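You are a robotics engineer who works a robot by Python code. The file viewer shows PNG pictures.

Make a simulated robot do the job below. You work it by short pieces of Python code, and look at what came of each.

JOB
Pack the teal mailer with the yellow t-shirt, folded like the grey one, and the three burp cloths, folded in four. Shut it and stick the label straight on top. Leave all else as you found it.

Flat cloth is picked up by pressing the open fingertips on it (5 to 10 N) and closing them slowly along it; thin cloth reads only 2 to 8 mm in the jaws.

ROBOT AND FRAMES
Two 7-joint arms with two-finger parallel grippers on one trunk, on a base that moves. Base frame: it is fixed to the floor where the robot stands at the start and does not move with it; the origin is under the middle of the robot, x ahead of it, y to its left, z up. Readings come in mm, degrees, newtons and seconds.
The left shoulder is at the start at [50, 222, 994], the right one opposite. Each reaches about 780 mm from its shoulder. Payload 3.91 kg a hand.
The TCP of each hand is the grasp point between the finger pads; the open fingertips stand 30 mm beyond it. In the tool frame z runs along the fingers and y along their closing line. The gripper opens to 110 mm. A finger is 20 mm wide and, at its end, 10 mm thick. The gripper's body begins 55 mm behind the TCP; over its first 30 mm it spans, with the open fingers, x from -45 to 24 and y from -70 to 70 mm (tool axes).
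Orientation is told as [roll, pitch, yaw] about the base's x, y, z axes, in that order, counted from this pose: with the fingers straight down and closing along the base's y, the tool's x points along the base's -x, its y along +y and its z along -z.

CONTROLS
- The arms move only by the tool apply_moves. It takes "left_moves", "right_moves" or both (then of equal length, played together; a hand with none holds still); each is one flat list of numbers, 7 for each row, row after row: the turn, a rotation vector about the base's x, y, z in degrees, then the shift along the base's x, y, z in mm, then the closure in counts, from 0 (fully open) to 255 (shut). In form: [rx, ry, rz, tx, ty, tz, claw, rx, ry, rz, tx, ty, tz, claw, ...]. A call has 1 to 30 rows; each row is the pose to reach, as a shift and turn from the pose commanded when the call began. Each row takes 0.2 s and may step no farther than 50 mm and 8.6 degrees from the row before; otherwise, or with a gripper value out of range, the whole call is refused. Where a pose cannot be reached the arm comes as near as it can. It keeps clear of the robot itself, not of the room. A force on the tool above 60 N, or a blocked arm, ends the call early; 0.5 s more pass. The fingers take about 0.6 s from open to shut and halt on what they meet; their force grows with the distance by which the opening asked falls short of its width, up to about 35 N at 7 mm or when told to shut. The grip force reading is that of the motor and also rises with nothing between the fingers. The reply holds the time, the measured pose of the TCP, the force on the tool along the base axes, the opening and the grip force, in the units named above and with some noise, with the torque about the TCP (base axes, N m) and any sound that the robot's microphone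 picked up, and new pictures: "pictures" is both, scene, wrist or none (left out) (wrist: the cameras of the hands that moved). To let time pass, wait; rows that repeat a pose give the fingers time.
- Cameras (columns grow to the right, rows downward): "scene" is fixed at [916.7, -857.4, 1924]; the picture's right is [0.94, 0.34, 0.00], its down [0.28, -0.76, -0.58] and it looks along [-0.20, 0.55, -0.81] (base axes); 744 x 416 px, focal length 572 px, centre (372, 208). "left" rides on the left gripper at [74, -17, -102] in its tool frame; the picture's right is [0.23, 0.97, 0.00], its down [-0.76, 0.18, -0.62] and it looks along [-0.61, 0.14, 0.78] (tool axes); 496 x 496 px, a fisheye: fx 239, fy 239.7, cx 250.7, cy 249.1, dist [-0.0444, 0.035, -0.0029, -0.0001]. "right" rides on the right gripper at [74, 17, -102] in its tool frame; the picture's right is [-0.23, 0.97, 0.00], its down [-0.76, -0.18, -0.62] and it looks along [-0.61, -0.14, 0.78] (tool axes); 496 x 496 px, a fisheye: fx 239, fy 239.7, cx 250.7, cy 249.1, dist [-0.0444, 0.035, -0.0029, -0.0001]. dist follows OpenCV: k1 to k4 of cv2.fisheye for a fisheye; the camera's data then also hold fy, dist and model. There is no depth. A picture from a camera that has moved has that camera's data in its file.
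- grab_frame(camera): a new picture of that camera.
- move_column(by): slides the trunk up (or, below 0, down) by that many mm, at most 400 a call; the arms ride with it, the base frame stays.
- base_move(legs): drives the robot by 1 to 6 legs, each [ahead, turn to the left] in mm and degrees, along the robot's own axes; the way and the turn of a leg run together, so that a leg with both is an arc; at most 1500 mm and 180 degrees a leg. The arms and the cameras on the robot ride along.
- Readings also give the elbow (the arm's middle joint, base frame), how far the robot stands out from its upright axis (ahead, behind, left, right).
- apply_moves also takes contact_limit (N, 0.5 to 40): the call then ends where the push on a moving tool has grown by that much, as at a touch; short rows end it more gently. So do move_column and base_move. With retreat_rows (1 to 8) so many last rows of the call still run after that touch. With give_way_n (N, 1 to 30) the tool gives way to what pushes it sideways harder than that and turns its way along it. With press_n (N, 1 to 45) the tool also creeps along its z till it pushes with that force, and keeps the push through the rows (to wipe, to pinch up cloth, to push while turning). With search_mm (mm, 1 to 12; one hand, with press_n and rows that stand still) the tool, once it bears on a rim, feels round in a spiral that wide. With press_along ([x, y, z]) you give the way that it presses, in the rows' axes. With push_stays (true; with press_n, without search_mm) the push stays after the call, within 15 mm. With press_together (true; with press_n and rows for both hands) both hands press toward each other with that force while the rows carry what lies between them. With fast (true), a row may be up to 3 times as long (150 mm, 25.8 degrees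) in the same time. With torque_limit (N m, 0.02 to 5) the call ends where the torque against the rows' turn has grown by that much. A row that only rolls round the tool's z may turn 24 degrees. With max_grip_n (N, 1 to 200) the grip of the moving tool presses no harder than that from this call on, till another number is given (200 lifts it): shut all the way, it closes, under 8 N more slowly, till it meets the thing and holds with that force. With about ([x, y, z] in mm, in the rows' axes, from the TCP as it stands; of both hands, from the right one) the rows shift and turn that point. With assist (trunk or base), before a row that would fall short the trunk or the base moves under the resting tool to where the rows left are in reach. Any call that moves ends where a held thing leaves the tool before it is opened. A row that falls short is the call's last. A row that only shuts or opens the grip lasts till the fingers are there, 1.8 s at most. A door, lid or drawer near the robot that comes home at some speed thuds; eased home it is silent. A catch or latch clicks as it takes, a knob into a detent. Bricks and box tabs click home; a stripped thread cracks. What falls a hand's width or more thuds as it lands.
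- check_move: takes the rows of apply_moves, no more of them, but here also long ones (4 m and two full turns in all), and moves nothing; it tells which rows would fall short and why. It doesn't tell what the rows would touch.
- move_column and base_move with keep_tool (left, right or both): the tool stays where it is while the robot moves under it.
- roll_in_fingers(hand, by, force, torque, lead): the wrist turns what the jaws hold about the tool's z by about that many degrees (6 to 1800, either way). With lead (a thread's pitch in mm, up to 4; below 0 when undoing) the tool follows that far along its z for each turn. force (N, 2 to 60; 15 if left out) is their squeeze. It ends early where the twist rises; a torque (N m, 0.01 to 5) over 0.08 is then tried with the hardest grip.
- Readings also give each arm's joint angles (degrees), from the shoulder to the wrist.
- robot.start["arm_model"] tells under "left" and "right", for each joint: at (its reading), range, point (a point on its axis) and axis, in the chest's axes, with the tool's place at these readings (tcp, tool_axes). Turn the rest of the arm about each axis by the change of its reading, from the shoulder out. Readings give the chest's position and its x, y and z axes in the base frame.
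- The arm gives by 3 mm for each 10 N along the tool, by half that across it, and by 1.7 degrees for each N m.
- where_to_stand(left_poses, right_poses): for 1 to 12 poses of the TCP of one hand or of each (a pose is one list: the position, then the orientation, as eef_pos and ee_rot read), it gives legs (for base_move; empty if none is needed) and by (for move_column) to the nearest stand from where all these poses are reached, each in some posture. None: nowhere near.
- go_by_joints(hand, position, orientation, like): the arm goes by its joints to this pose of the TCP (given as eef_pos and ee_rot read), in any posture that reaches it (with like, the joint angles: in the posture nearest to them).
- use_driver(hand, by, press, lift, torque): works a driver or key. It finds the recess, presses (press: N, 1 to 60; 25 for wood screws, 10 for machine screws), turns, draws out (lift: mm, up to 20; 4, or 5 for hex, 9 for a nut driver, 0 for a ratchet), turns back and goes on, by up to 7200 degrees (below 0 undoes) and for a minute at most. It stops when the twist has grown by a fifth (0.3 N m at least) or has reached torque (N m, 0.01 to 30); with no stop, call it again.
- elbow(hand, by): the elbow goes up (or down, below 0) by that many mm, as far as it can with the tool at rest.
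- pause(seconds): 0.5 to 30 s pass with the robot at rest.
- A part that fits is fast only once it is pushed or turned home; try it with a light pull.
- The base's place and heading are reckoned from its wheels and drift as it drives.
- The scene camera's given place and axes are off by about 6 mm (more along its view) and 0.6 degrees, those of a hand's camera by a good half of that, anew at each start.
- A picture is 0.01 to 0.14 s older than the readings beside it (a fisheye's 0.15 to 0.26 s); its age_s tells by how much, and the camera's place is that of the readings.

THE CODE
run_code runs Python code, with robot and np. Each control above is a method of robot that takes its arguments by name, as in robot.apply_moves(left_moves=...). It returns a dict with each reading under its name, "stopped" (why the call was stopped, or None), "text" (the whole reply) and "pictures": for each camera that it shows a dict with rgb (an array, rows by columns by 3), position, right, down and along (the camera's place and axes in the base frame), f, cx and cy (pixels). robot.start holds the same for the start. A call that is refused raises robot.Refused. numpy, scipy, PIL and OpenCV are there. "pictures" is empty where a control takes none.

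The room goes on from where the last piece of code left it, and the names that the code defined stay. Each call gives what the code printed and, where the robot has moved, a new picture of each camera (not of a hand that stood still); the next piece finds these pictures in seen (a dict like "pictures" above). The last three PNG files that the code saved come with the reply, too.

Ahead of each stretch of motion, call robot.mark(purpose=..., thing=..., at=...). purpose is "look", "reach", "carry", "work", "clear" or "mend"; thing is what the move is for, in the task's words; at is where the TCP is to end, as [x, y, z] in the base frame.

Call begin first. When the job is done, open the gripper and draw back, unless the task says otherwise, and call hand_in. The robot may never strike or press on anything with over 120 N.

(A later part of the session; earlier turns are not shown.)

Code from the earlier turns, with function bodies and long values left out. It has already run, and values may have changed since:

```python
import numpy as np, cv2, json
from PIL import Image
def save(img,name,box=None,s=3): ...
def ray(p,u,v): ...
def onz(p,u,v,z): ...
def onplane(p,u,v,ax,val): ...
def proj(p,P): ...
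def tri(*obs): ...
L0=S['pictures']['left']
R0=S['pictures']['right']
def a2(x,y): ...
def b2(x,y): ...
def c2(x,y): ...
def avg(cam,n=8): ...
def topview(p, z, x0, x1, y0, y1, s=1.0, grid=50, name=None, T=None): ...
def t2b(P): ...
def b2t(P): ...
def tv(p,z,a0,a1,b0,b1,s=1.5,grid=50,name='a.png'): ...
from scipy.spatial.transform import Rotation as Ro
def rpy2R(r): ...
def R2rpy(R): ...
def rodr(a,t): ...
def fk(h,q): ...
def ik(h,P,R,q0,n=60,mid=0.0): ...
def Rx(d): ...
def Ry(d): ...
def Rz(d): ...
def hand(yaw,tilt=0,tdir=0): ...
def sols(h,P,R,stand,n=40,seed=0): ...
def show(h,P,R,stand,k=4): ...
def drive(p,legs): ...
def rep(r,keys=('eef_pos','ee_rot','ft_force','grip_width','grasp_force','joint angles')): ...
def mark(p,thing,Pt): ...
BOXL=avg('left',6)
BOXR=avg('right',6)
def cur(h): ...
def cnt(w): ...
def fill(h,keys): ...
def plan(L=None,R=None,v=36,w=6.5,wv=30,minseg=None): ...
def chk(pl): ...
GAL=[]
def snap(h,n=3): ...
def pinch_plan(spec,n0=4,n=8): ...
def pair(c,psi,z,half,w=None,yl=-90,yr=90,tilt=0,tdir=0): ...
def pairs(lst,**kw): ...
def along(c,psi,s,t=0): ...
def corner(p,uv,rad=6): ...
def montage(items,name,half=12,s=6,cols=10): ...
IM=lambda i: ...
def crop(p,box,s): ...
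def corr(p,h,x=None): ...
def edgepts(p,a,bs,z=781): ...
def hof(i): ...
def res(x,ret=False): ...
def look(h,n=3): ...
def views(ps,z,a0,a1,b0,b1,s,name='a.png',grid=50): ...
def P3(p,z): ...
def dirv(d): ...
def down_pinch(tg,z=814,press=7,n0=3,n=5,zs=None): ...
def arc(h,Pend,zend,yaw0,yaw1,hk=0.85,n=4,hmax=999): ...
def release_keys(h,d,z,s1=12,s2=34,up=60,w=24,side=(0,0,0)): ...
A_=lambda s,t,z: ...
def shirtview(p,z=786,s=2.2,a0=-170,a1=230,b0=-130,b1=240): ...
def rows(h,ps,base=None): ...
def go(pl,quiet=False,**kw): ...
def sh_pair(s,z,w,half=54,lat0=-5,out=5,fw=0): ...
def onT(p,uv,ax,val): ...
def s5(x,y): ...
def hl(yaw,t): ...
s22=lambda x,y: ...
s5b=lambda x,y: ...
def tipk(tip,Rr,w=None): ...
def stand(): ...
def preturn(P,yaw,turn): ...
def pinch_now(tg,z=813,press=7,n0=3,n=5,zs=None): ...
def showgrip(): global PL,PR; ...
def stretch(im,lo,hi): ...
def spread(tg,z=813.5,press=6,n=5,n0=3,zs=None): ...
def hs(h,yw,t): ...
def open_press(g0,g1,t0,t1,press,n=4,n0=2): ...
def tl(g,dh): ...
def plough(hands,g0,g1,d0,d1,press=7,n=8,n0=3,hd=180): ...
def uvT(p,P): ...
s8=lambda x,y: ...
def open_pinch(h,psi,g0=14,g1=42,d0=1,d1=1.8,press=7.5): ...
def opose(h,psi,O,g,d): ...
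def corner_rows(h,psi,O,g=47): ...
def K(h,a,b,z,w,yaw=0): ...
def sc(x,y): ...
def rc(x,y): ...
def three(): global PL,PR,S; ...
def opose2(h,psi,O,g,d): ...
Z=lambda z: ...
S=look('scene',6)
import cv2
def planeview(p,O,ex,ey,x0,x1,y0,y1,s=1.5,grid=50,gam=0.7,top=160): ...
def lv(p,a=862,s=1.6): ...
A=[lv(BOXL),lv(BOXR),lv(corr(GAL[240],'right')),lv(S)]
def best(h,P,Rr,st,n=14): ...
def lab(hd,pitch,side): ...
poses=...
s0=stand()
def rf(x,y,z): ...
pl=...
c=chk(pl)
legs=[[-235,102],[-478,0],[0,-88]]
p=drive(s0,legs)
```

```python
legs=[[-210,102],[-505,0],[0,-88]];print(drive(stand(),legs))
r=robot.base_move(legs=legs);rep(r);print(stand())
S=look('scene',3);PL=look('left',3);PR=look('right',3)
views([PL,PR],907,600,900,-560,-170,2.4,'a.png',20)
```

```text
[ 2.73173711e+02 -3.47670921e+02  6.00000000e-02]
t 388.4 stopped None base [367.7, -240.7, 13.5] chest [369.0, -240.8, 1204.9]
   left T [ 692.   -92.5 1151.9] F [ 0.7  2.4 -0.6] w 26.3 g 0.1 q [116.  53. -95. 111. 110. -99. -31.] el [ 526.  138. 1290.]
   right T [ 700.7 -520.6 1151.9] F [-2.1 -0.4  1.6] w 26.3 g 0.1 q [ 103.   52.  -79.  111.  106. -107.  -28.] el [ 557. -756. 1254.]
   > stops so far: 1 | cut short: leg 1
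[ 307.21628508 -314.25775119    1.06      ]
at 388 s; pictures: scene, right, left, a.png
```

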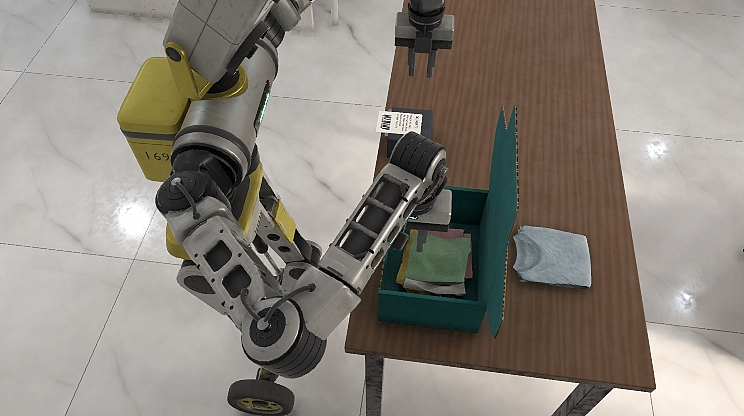

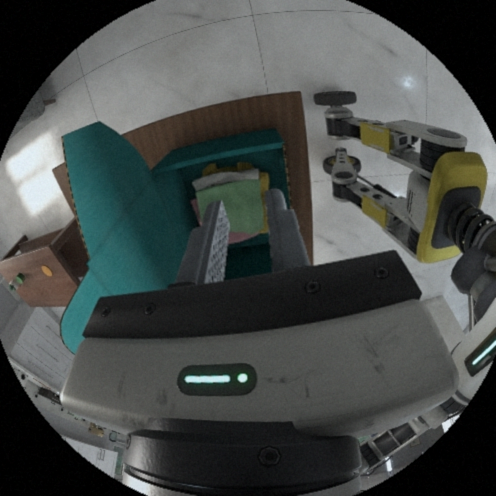

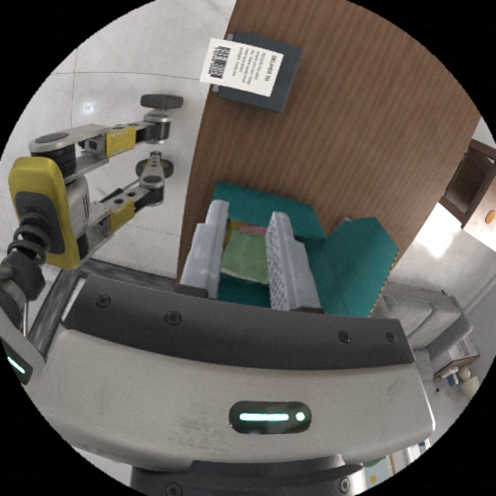

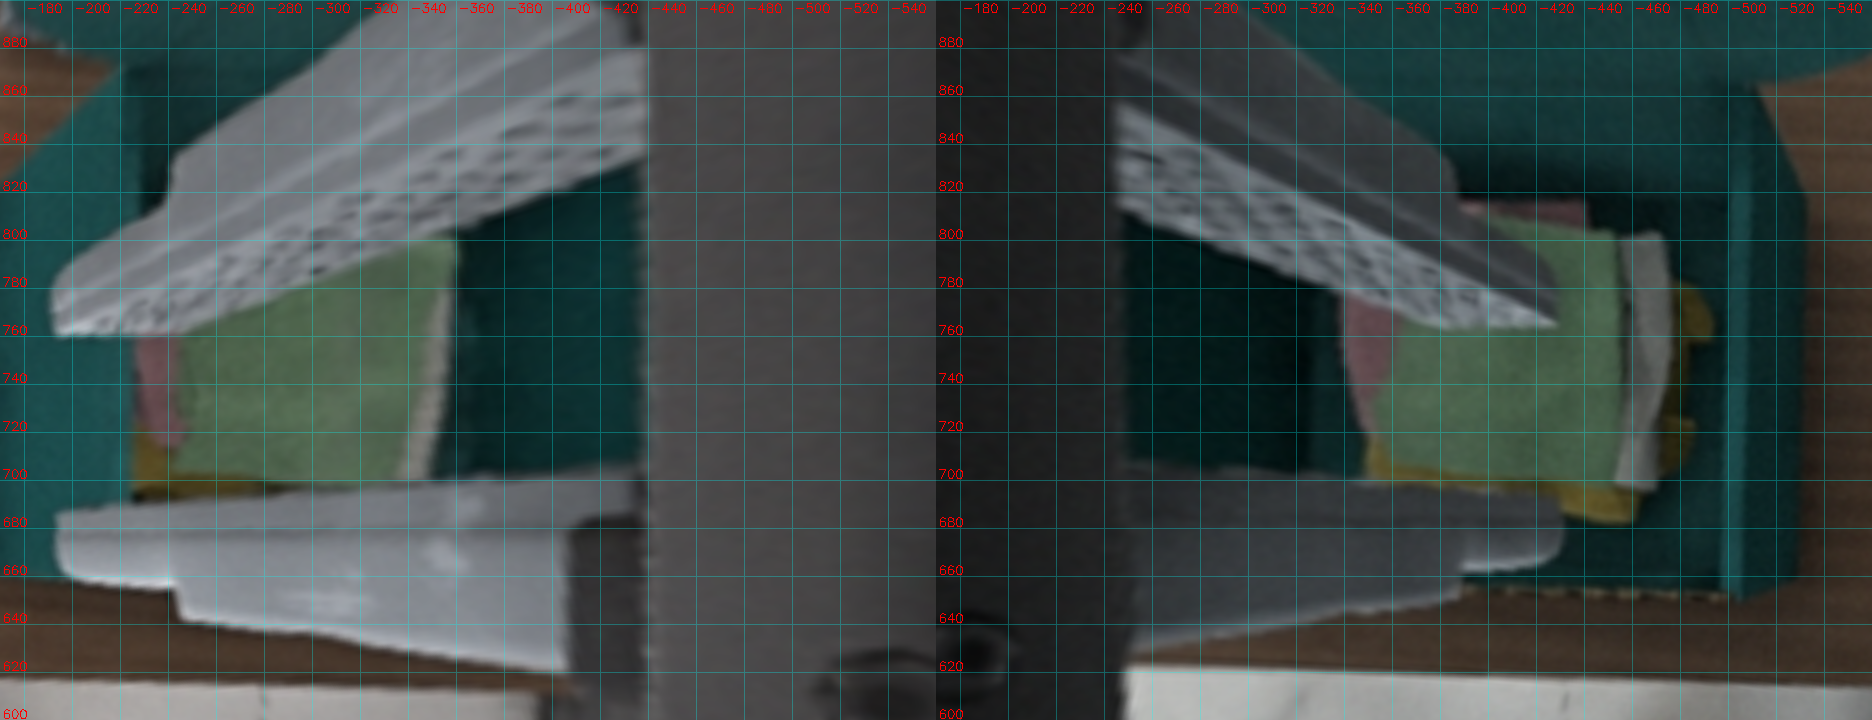

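```python
PL=look('left',6);PR=look('right',6)
A=planeview(PL,(0,0,907),(0,-1,0),(1,0,0),190,270,630,890,4,10,0.6,150)
B=planeview(PR,(0,0,907),(0,-1,0),(1,0,0),470,550,630,890,4,10,0.6,120)
C=planeview(PL,(0,0,852),(0,-1,0),(1,0,0),-110,70,560,820,4,10,0.8,220)
Image.fromarray(np.hstack([A,B,C])).save('a.png')
A=planeview(PL,(869,0,0),(0,-1,0),(0,0,1),80,300,880,1160,3.5,20,0.6,170)
B=planeview(PR,(864,0,0),(0,-1,0),(0,0,1),360,650,880,1160,3.5,20,0.6,150)
Image.fromarray(np.hstack([A,B])).save('b.png')
PLb1,PRb1=PL,PR
```

```text
at 388 s; pictures: a.png, b.png
```

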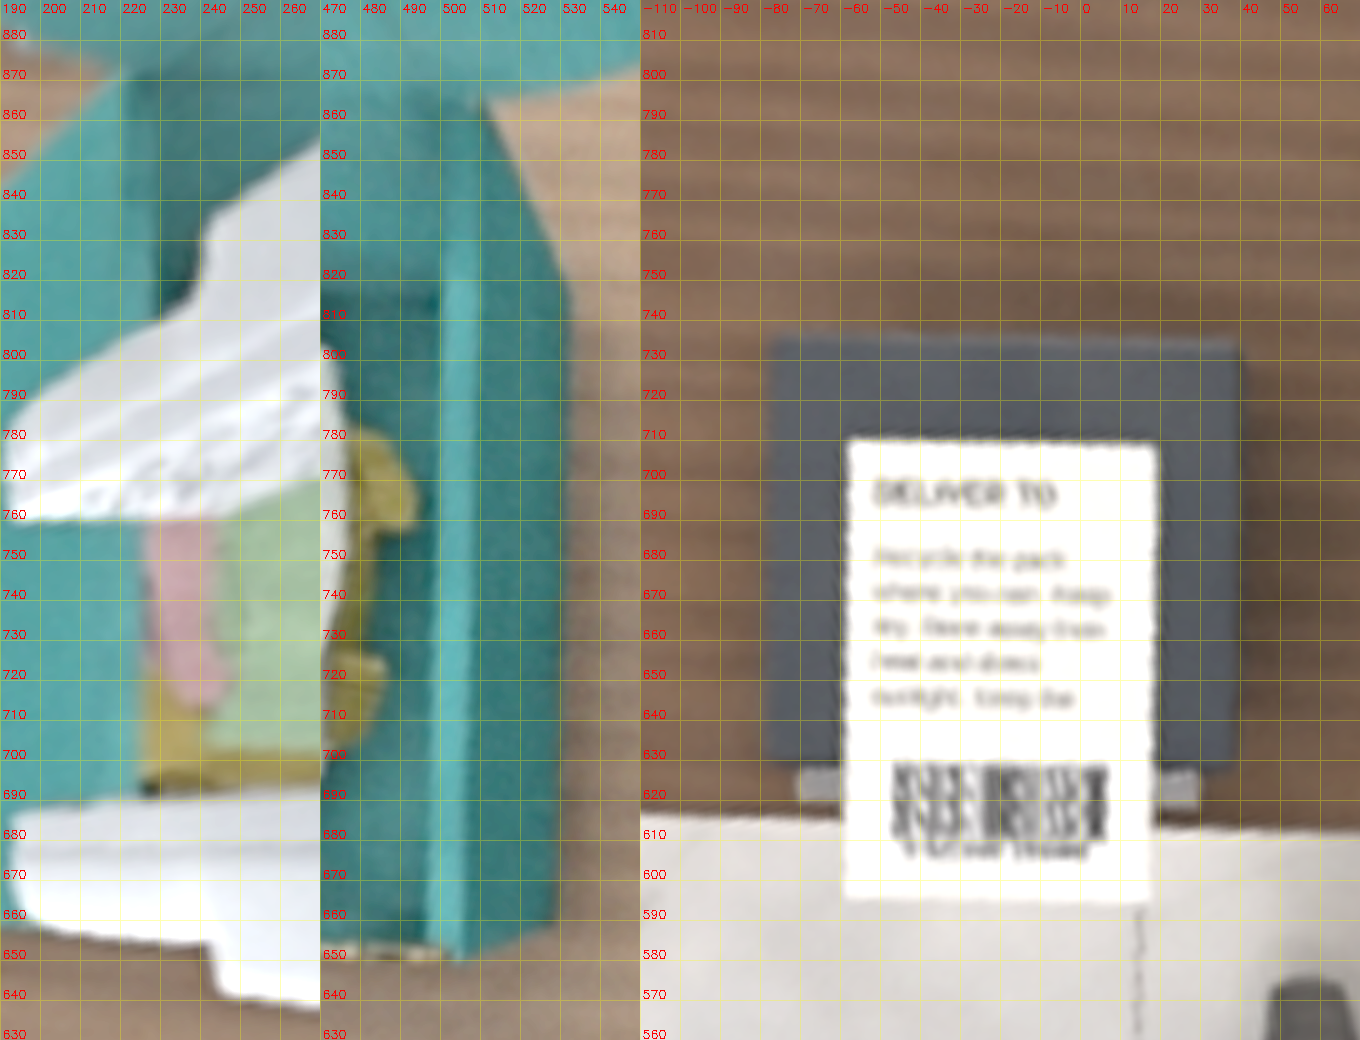

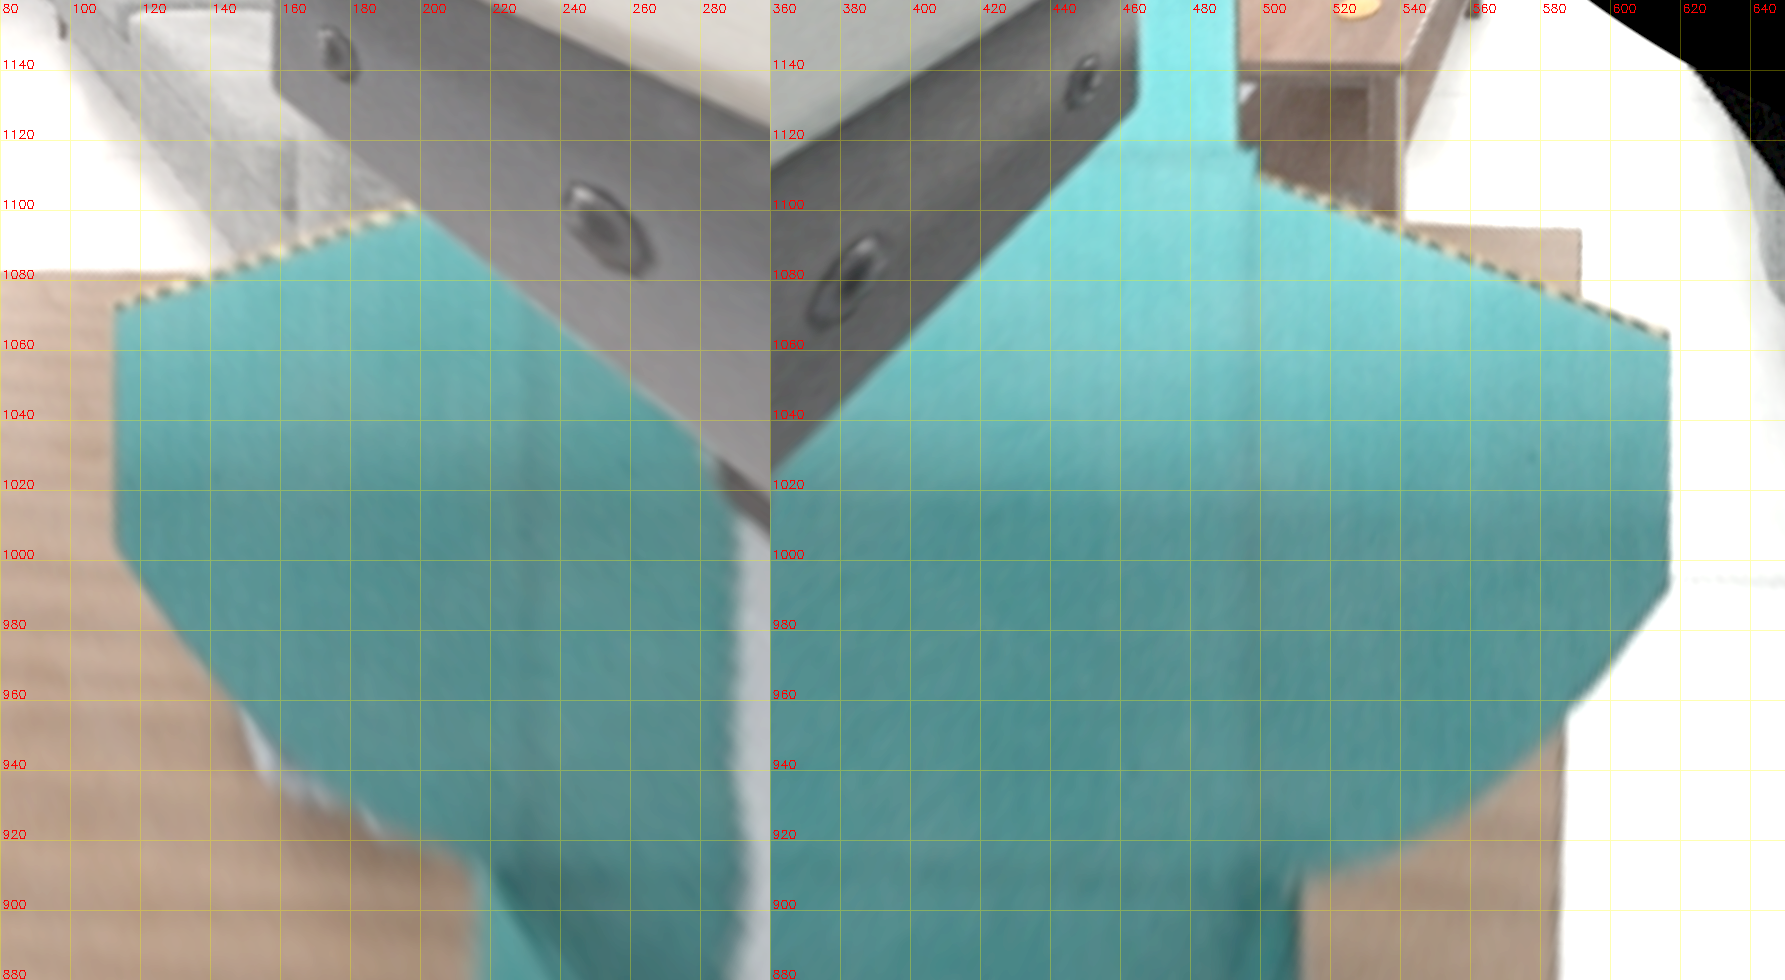

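```python
BX=dict(c=np.array([869.,-365.5,0]),yaw=-1.15)
def bx(P): return BX['c']+Rz(BX['yaw'])@(np.array(P,float)-[863,-365,0])
def ibx(P): return Rz(-BX['yaw'])@(np.array(P,float)-BX['c'])+[863,-365,0]
def bk(P,Rr,w=None): return (bx(P),Rz(BX['yaw'])@Rr,w)
HA,HZ,CW=861.5,908.,133.5
pl=plan(L=[bk((770,-118,1150),hand(-90),30),bk((HA-8,-365+CW+88,1138),hand(-90),32),bk((HA,-365+CW+88,1126),hand(-90),32)],
        R=[bk((765,-578,1150),hand(90),30),bk((HA-8,-365-CW-88,1138),hand(90),32),bk((HA,-365-CW-88,1126),hand(90),32)],v=34)
c=chk(pl)
if c.get('every row is in reach') is not None:
    mark('reach','teal mailer',bx((HA,-365-CW-88,1080)))
    r=go(pl)
    PL=look('left',3);PR=look('right',3)
    Image.fromarray(np.hstack([crop(PL,(150,60,350,300),4),crop(PR,(150,60,350,300),4)])).save('a.png')
```

```text
check 7 rows: every row is in reach
t 390.3 stopped None base [367.7, -240.7, 13.5] chest [368.8, -240.7, 1205.0]
   left T [ 871.9 -143.3 1125.2] F [0.6 0.9 0.6] w 32.2 g 0.1 q [106.  22. -98.  58. 103. -96. -56.] el [ 627.    5. 1280.]
   right T [ 863.1 -586.7 1125.9] F [-2.  -0.9  1.2] w 32.5 g 0.0 q [ 100.   38.  -84.   65.   92. -104.  -61.] el [ 607. -701. 1248.]
   > left joints allow a turn about the tool's z of: [110.0, -230.0] | right joints allow a turn about the tool's z of: [230.0, -110.0] | stops so far: 1
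at 390 s; pictures: scene, right, left, a.png
```

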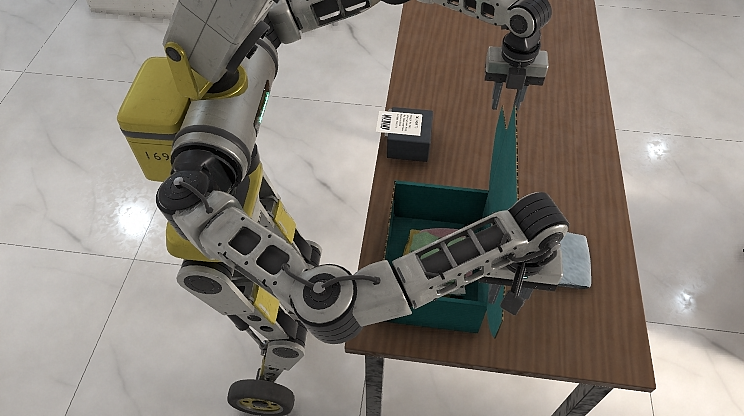

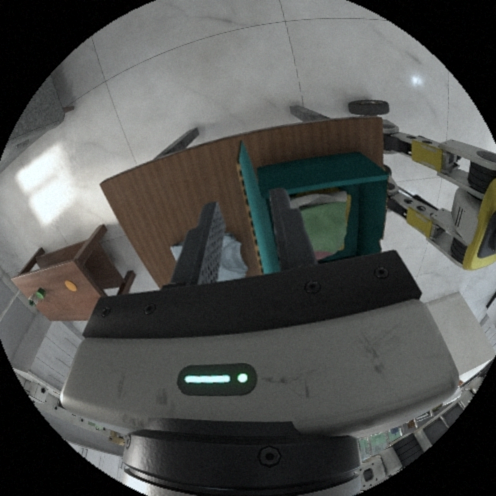

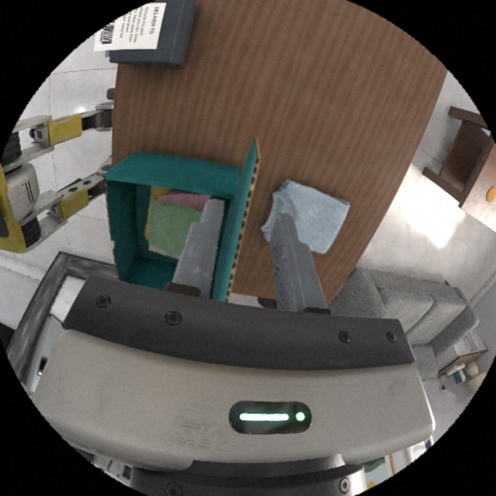

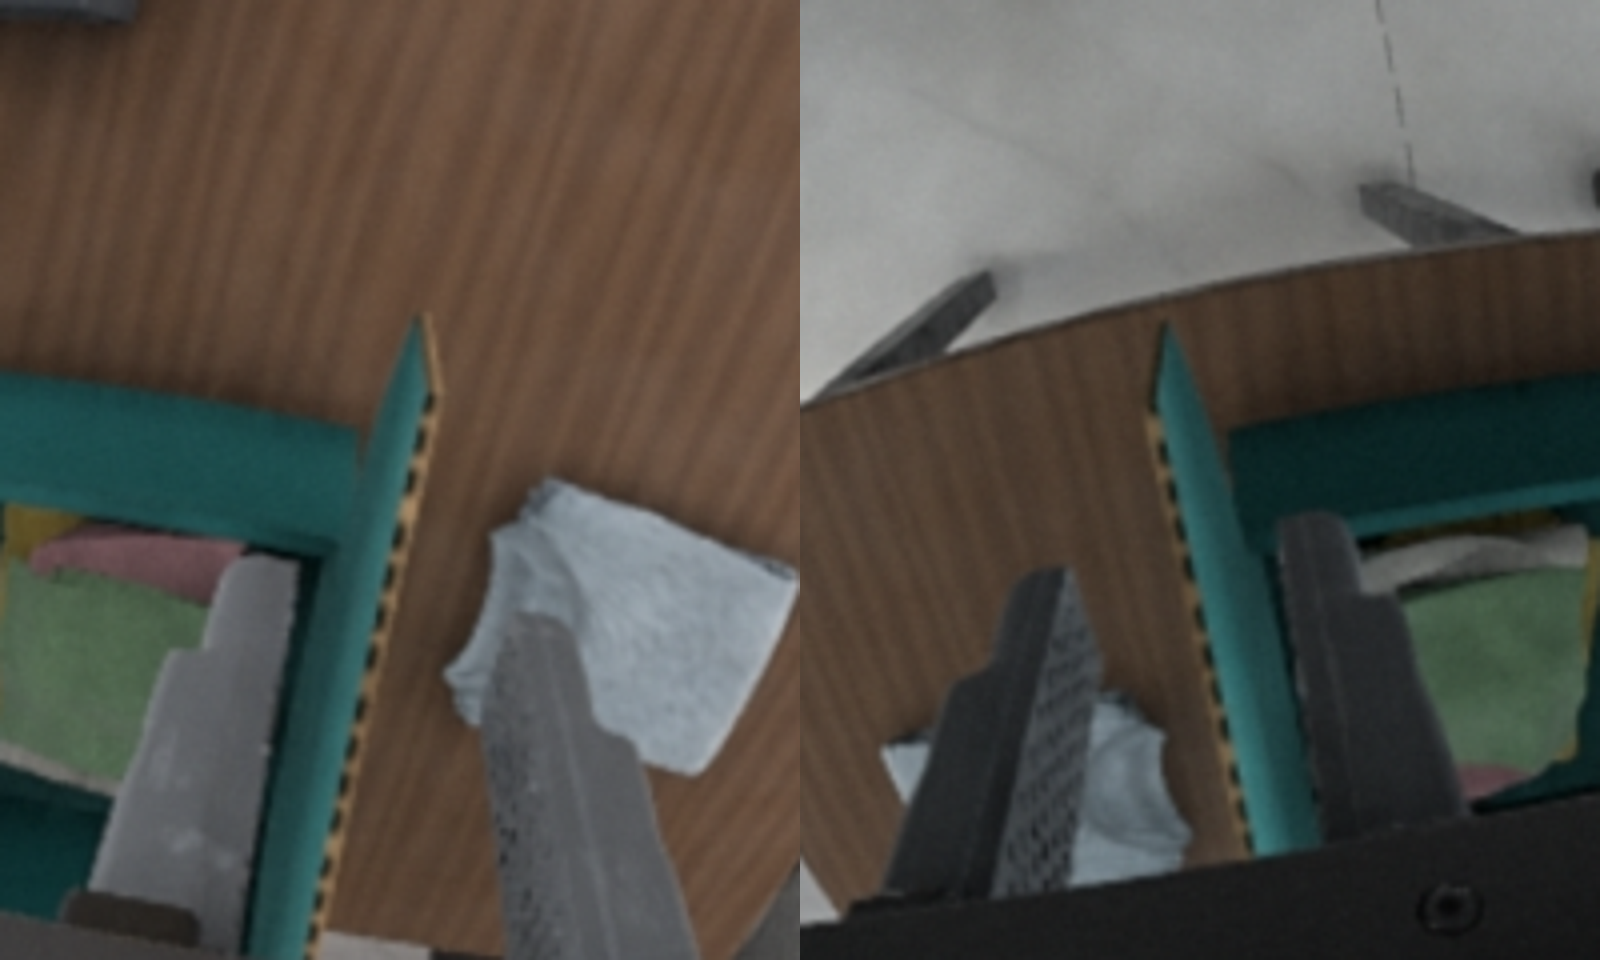

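```python
for n,p0,P0,p1,uv in[('Lup',PLb1,(869,-112.5,1072),PL,(259.4,157.8)),('Llow',PLb1,(869,-112.5,1004),PL,(256,138.3)),('Rup',PRb1,(864,-617,1064),PR,(237.8,162)),('Rlow',PRb1,(864,-617,992),PR,(241,140))]:
    X,e=tri((p0,*uvT(p0,P0)),(p1,*uv));print(n,b2t(X).round(1),ibx(b2t(X)).round(1),e)
A=planeview(PL,(0,0,907),(0,-1,0),(1,0,0),190,530,630,890,2.8,20,0.6,150)
B=planeview(PR,(0,0,907),(0,-1,0),(1,0,0),190,530,630,890,2.8,20,0.6,120)
Image.fromarray(np.hstack([A,B])).save('a.png')
PLb2,PRb2=PL,PR
```

```text
Lup [ 872.1 -112.3 1069.2] [ 861.  -111.8 1069.2] [1.6, 1.6]
Llow [ 872.6 -112.8  999.7] [ 861.5 -112.3  999.7] [1.3, 1.3]
Rup [ 861.8 -613.4 1069.2] [ 860.8 -613.  1069.2] [3.6, 3.6]
Rlow [ 862.3 -613.7  997.4] [ 861.2 -613.2  997.4] [3.3, 3.3]
at 390 s; pictures: a.png
```

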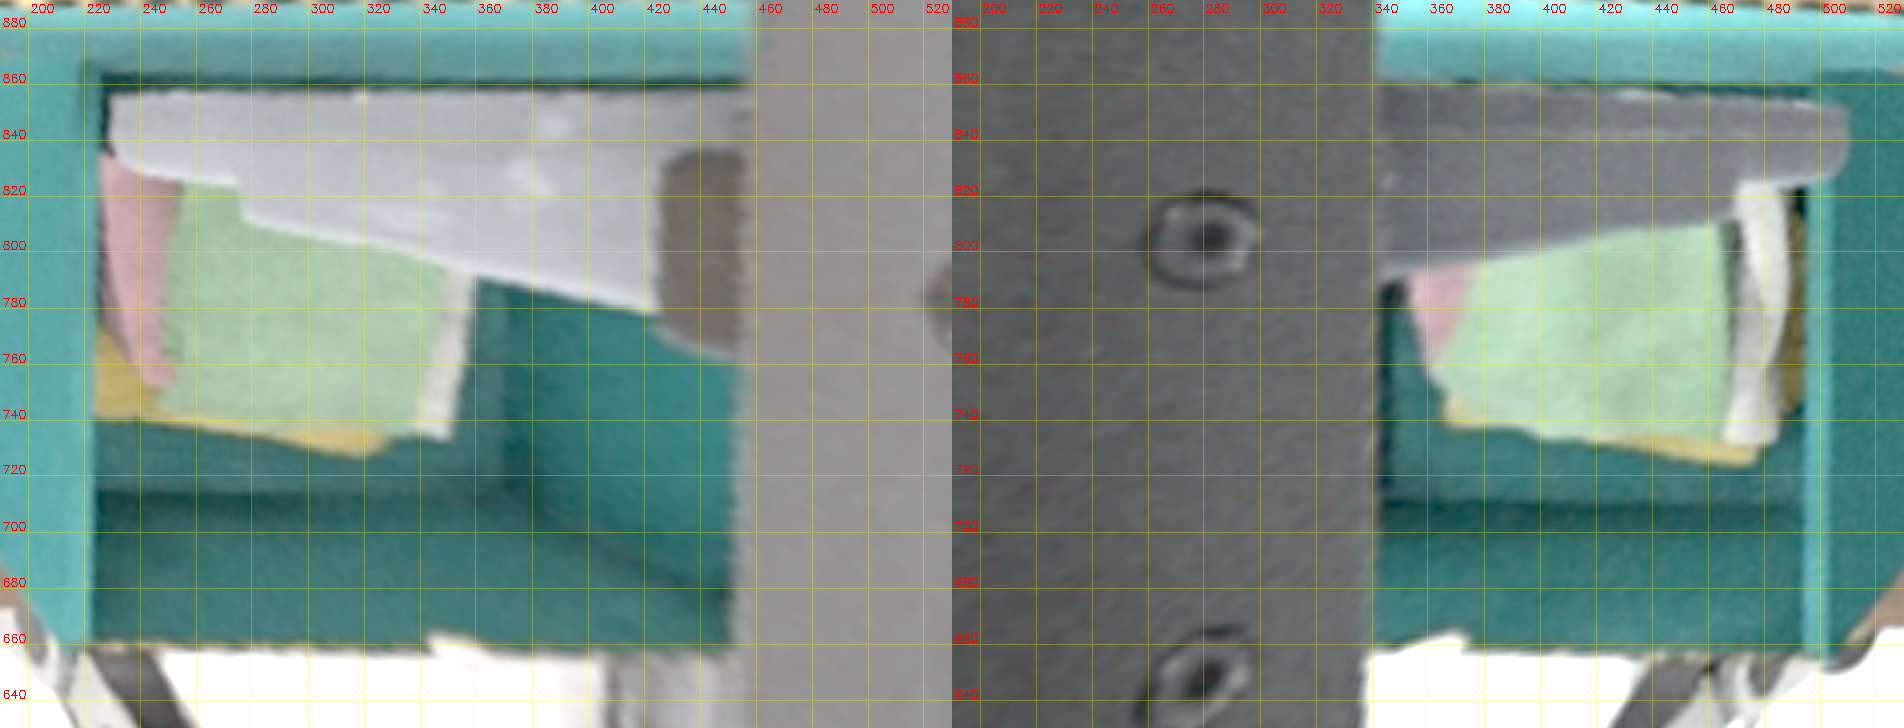

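```python
BX=dict(c=np.array([868.7,-363.,0]),yaw=-1.1);HA,HZ,CW=861.3,908.,132.5
GR,GZ=88.,172.
def Ry(d): return Ro.from_euler('y',d,degrees=True).as_matrix()
def flap(h,phi,th,w=None,gr=None,gz=None):
    """pose of a hand on a side flap folded by phi, the lid tilted forward by th"""
    s=1 if h=='left' else -1;gr=gr or GR;gz=gz or GZ
    p=np.array([-gr*np.sin(np.radians(phi)),s*(CW+gr*np.cos(np.radians(phi))),gz]);Rr=hand(s*(phi-90))
    M=Ry(-th);return bk(np.array([HA,-365,HZ])+M@p,M@Rr,w)
mark('reach','teal mailer',flap('right',0,0)[0])
r=go(plan(L=[flap('left',0,0,18)],R=[flap('right',0,0,18)],v=20),quiet=True)
pl={h:[flap(h,0,0,w) for w in(10,4,0,0)] for h in('left','right')}
r=go(pl,max_grip_n=6)
pl=plan(L=[flap('left',p,0,0) for p in(16,32,48,64,80,96)],R=[flap('right',p,0,0) for p in(16,32,48,64,80,96)],v=20,w=6.5)
c=chk(pl)
```

```text
t 393.8 stopped None base [367.7, -240.7, 13.5] chest [368.9, -240.5, 1204.9]
   left T [ 871.3 -142.4 1080.5] F [ 0.9  4.  -0.5] w 2.5 g 17.2 q [101.  24. -98.  62. 101. -92. -54.] el [ 628.   14. 1258.]
   right T [ 862.5 -583.9 1079.6] F [-2.2 -0.4  2.2] w 2.5 g 16.6 q [ 96.  40. -87.  69.  92. -98. -59.] el [ 604. -709. 1230.]
   > left joints allow a turn about the tool's z of: [110.0, -230.0] | right joints allow a turn about the tool's z of: [230.0, -110.0] | stops so far: 1
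check 16 rows: every row is in reach
at 394 s; pictures: scene, right, left
```

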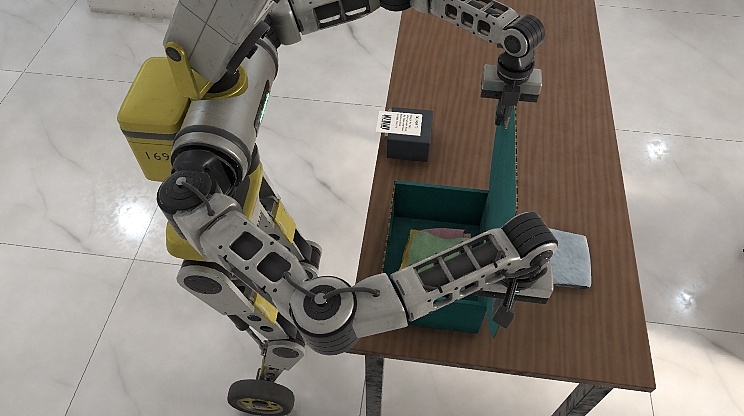

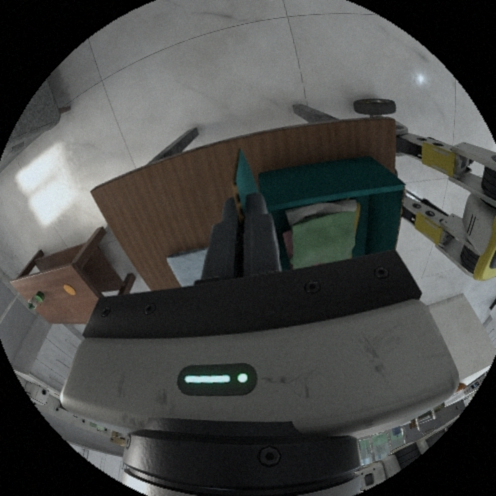

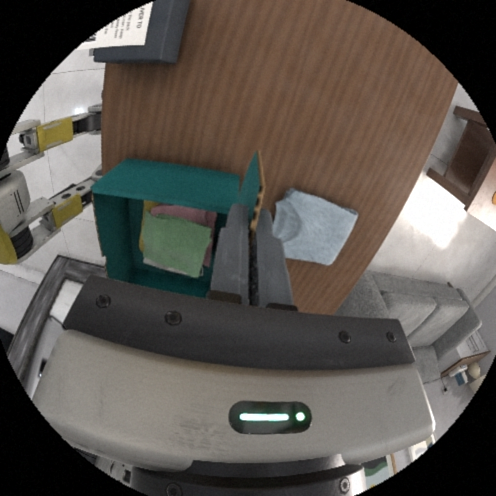

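```python
mark('work','teal mailer',flap('right',96,0)[0])
r=go(pl)
S=look('scene',2);PL=look('left',2);PR=look('right',2)
Image.fromarray(np.hstack([(np.clip(crop(PL,(100,40,400,320),3)/170,0,1)**0.7*255).astype(np.uint8),(np.clip(crop(PR,(100,40,400,320),3)/150,0,1)**0.7*255).astype(np.uint8)])).save('a.png')
```

```text
t 397.5 stopped None base [367.7, -240.7, 13.5] chest [368.9, -240.7, 1203.0]
   left T [ 781.6 -239.3 1080.4] F [2.2 1.6 2.9] w 2.5 g 17.7 q [ 109.   21. -104.   86.  108.  -85.   66.] el [ 624.    2. 1290.]
   right T [ 777.2 -485.1 1079.5] F [-2.4 -1.4 -0.8] w 2.5 g 17.2 q [ 98.  41. -88.  96.  97. -96.  63.] el [ 601. -712. 1236.]
   > left joints allow a turn about the tool's z of: [240.0, -110.0] | right joints allow a turn about the tool's z of: [110.0, -230.0] | stops so far: 1
at 397 s; pictures: scene, right, left, a.png
```

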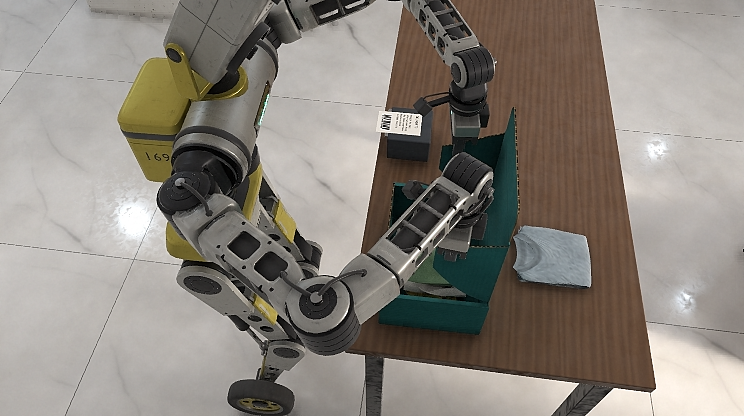

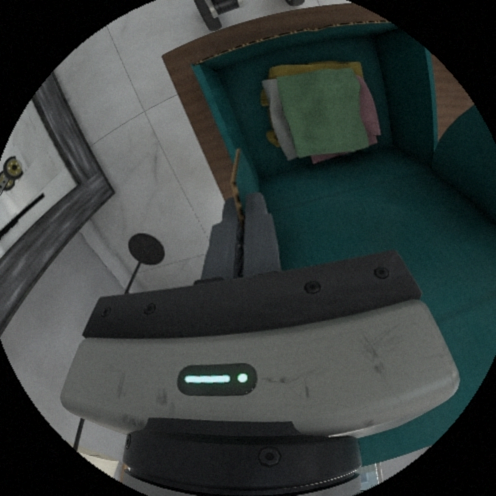

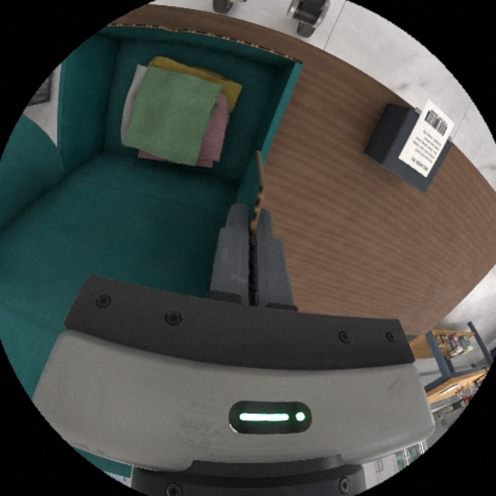

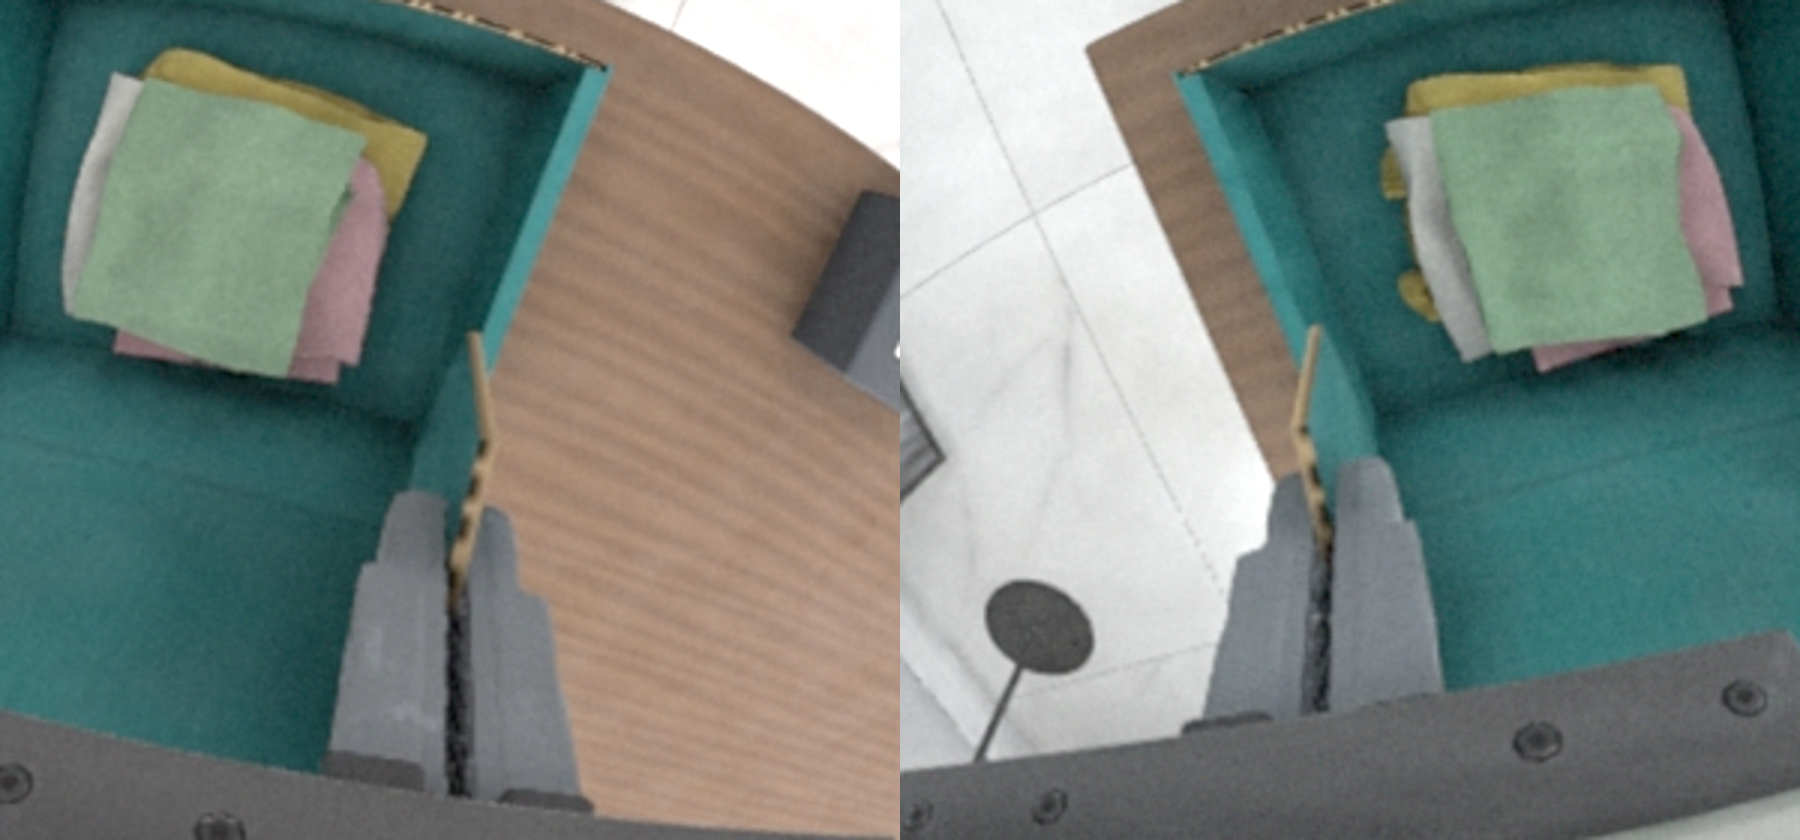

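```python
A=planeview(PL,(0,0,907),(0,-1,0),(1,0,0),190,530,630,890,2.8,20,0.6,150)
B=planeview(PR,(0,0,907),(0,-1,0),(1,0,0),190,530,630,890,2.8,20,0.6,120)
Image.fromarray(np.hstack([A,B])).save('a.png')
S0=corr(GAL[245],'scene')
Image.fromarray(np.hstack([(np.clip(crop(s,(360,215,530,350),5)/200,0,1)**0.7*255).astype(np.uint8) for s in(S0,S)])).save('b.png')
```

```text
at 397 s; pictures: a.png, b.png
```

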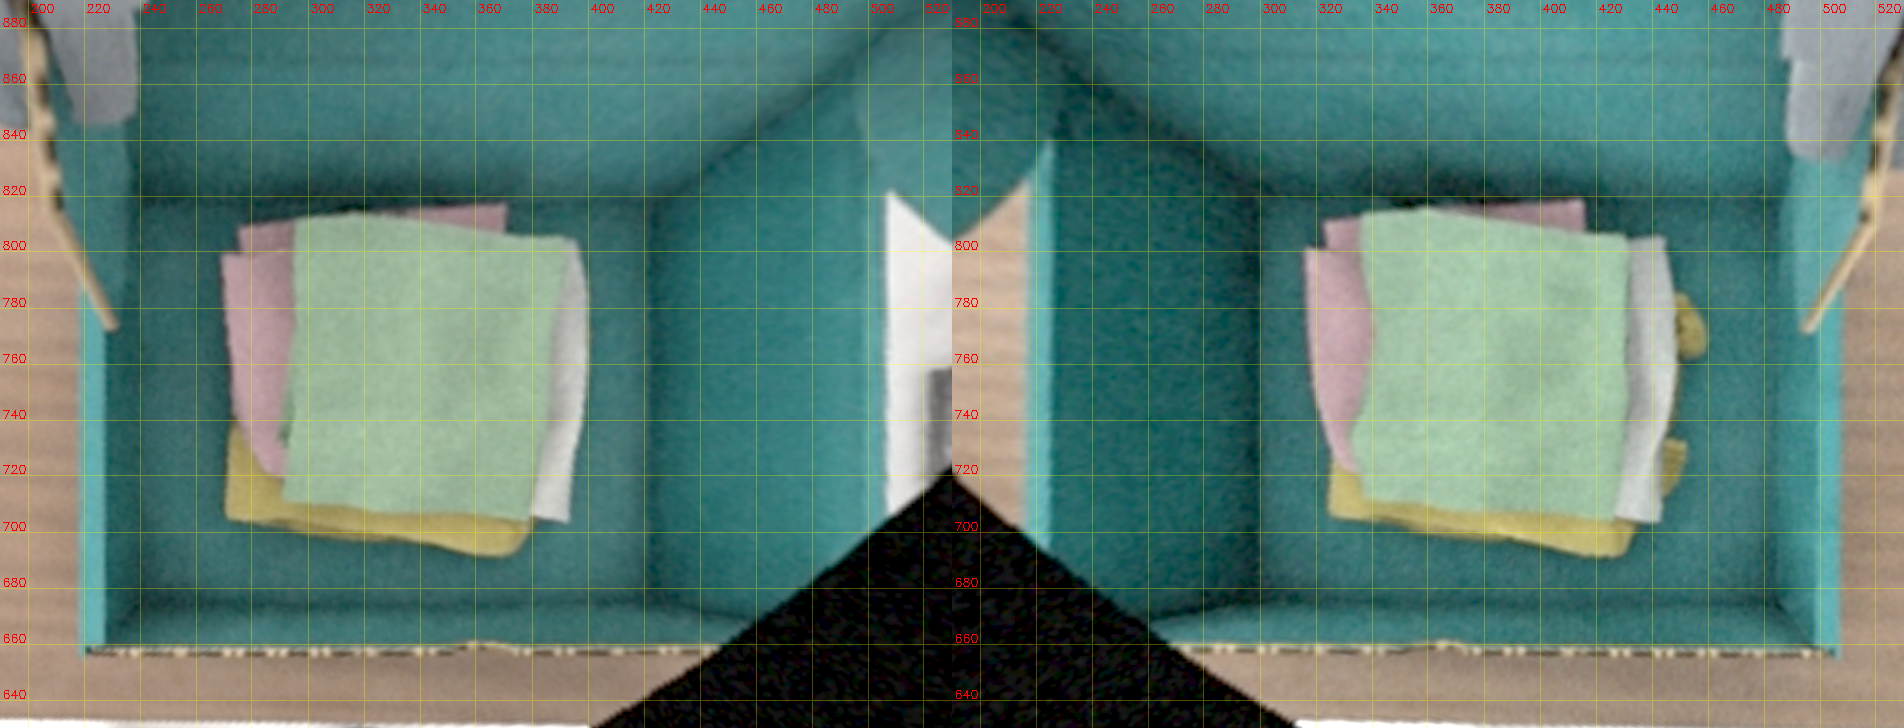

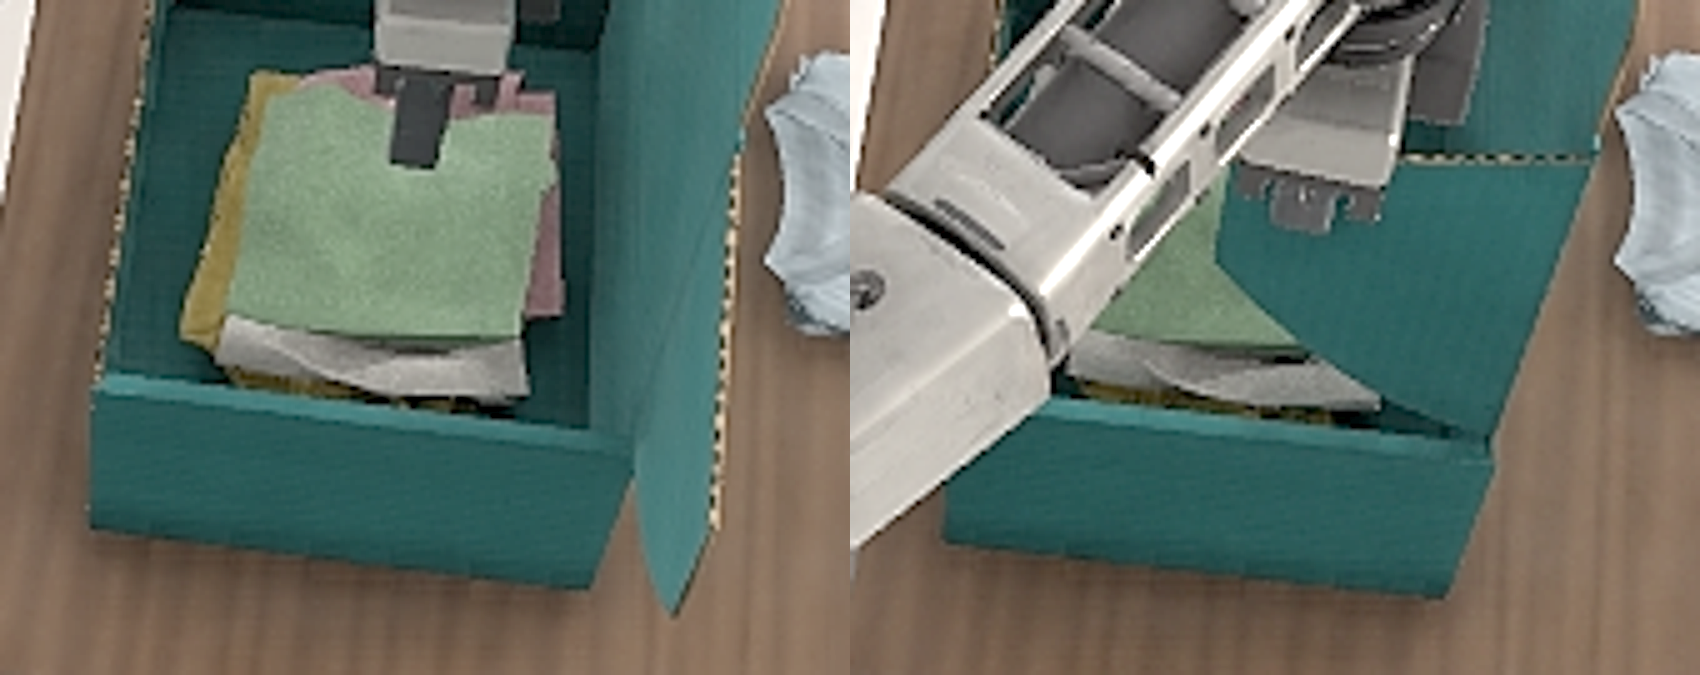

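```python
mark('work','teal mailer',flap('right',96,46)[0])
r=robot.base_move(legs=[[-70,0]],keep_tool='both');rep(r);print(stand())
pl=plan(L=[flap('left',96,t,0) for t in(11,23,35,46)],R=[flap('right',96,t,0) for t in(11,23,35,46)],v=18,w=5)
c=chk(pl)
```

```text
t 399.5 stopped None base [299.8, -255.6, 13.3] chest [299.2, -257.0, 1204.3]
   left T [ 779.9 -239.5 1080.3] F [-0.8  0.7  1.4] w 2.5 g 18.4 q [ 105.   12. -104.   62.  107.  -88.   52.] el [ 569.  -43. 1275.]
   right T [ 774.9 -485.3 1079.5] F [-0.4 -1.5  0. ] w 2.5 g 16.9 q [ 97.  32. -88.  74.  94. -96.  51.] el [ 556. -670. 1236.]
   > stops so far: 1
[ 237.70071757 -314.18110838    0.86      ]
check 11 rows: every row is in reach
at 400 s; pictures: scene
```

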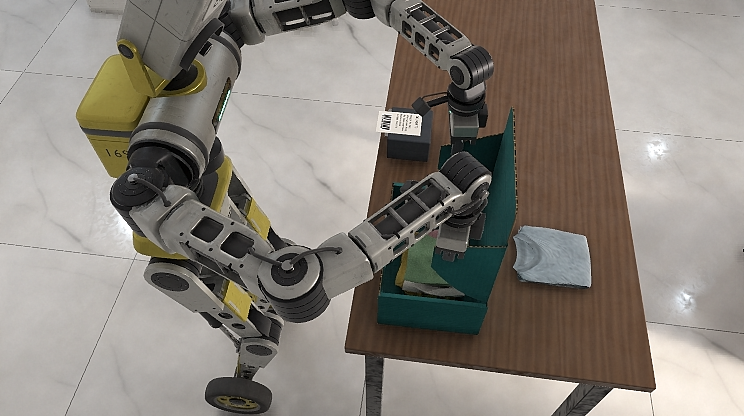

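```python
r=go(pl)
S=look('scene',2);PL=look('left',2);PR=look('right',2)
Image.fromarray((np.clip(crop(S,(340,130,540,350),5)/200,0,1)**0.7*255).astype(np.uint8)).save('a.png')
```

```text
t 402.8 stopped None base [299.9, -255.6, 13.3] chest [299.3, -257.1, 1204.2]
   left T [ 685.2 -236.3  965.7] F [-0.9  2.1  4.5] w 2.5 g 17.5 q [ 100.   24. -123.  122.   33.  -74.  122.] el [ 559.   17. 1240.]
   right T [ 680.6 -482.3  964.7] F [ 0.1 -1.3  0.6] w 2.5 g 16.5 q [  79.   52. -104.  131.   23.  -78.  100.] el [ 490. -755. 1162.]
   > left joints allow a turn about the tool's z of: [320.0, -140.0] | right joints allow a turn about the tool's z of: [150.0, -300.0] | stops so far: 1
at 403 s; pictures: scene, right, left, a.png
```

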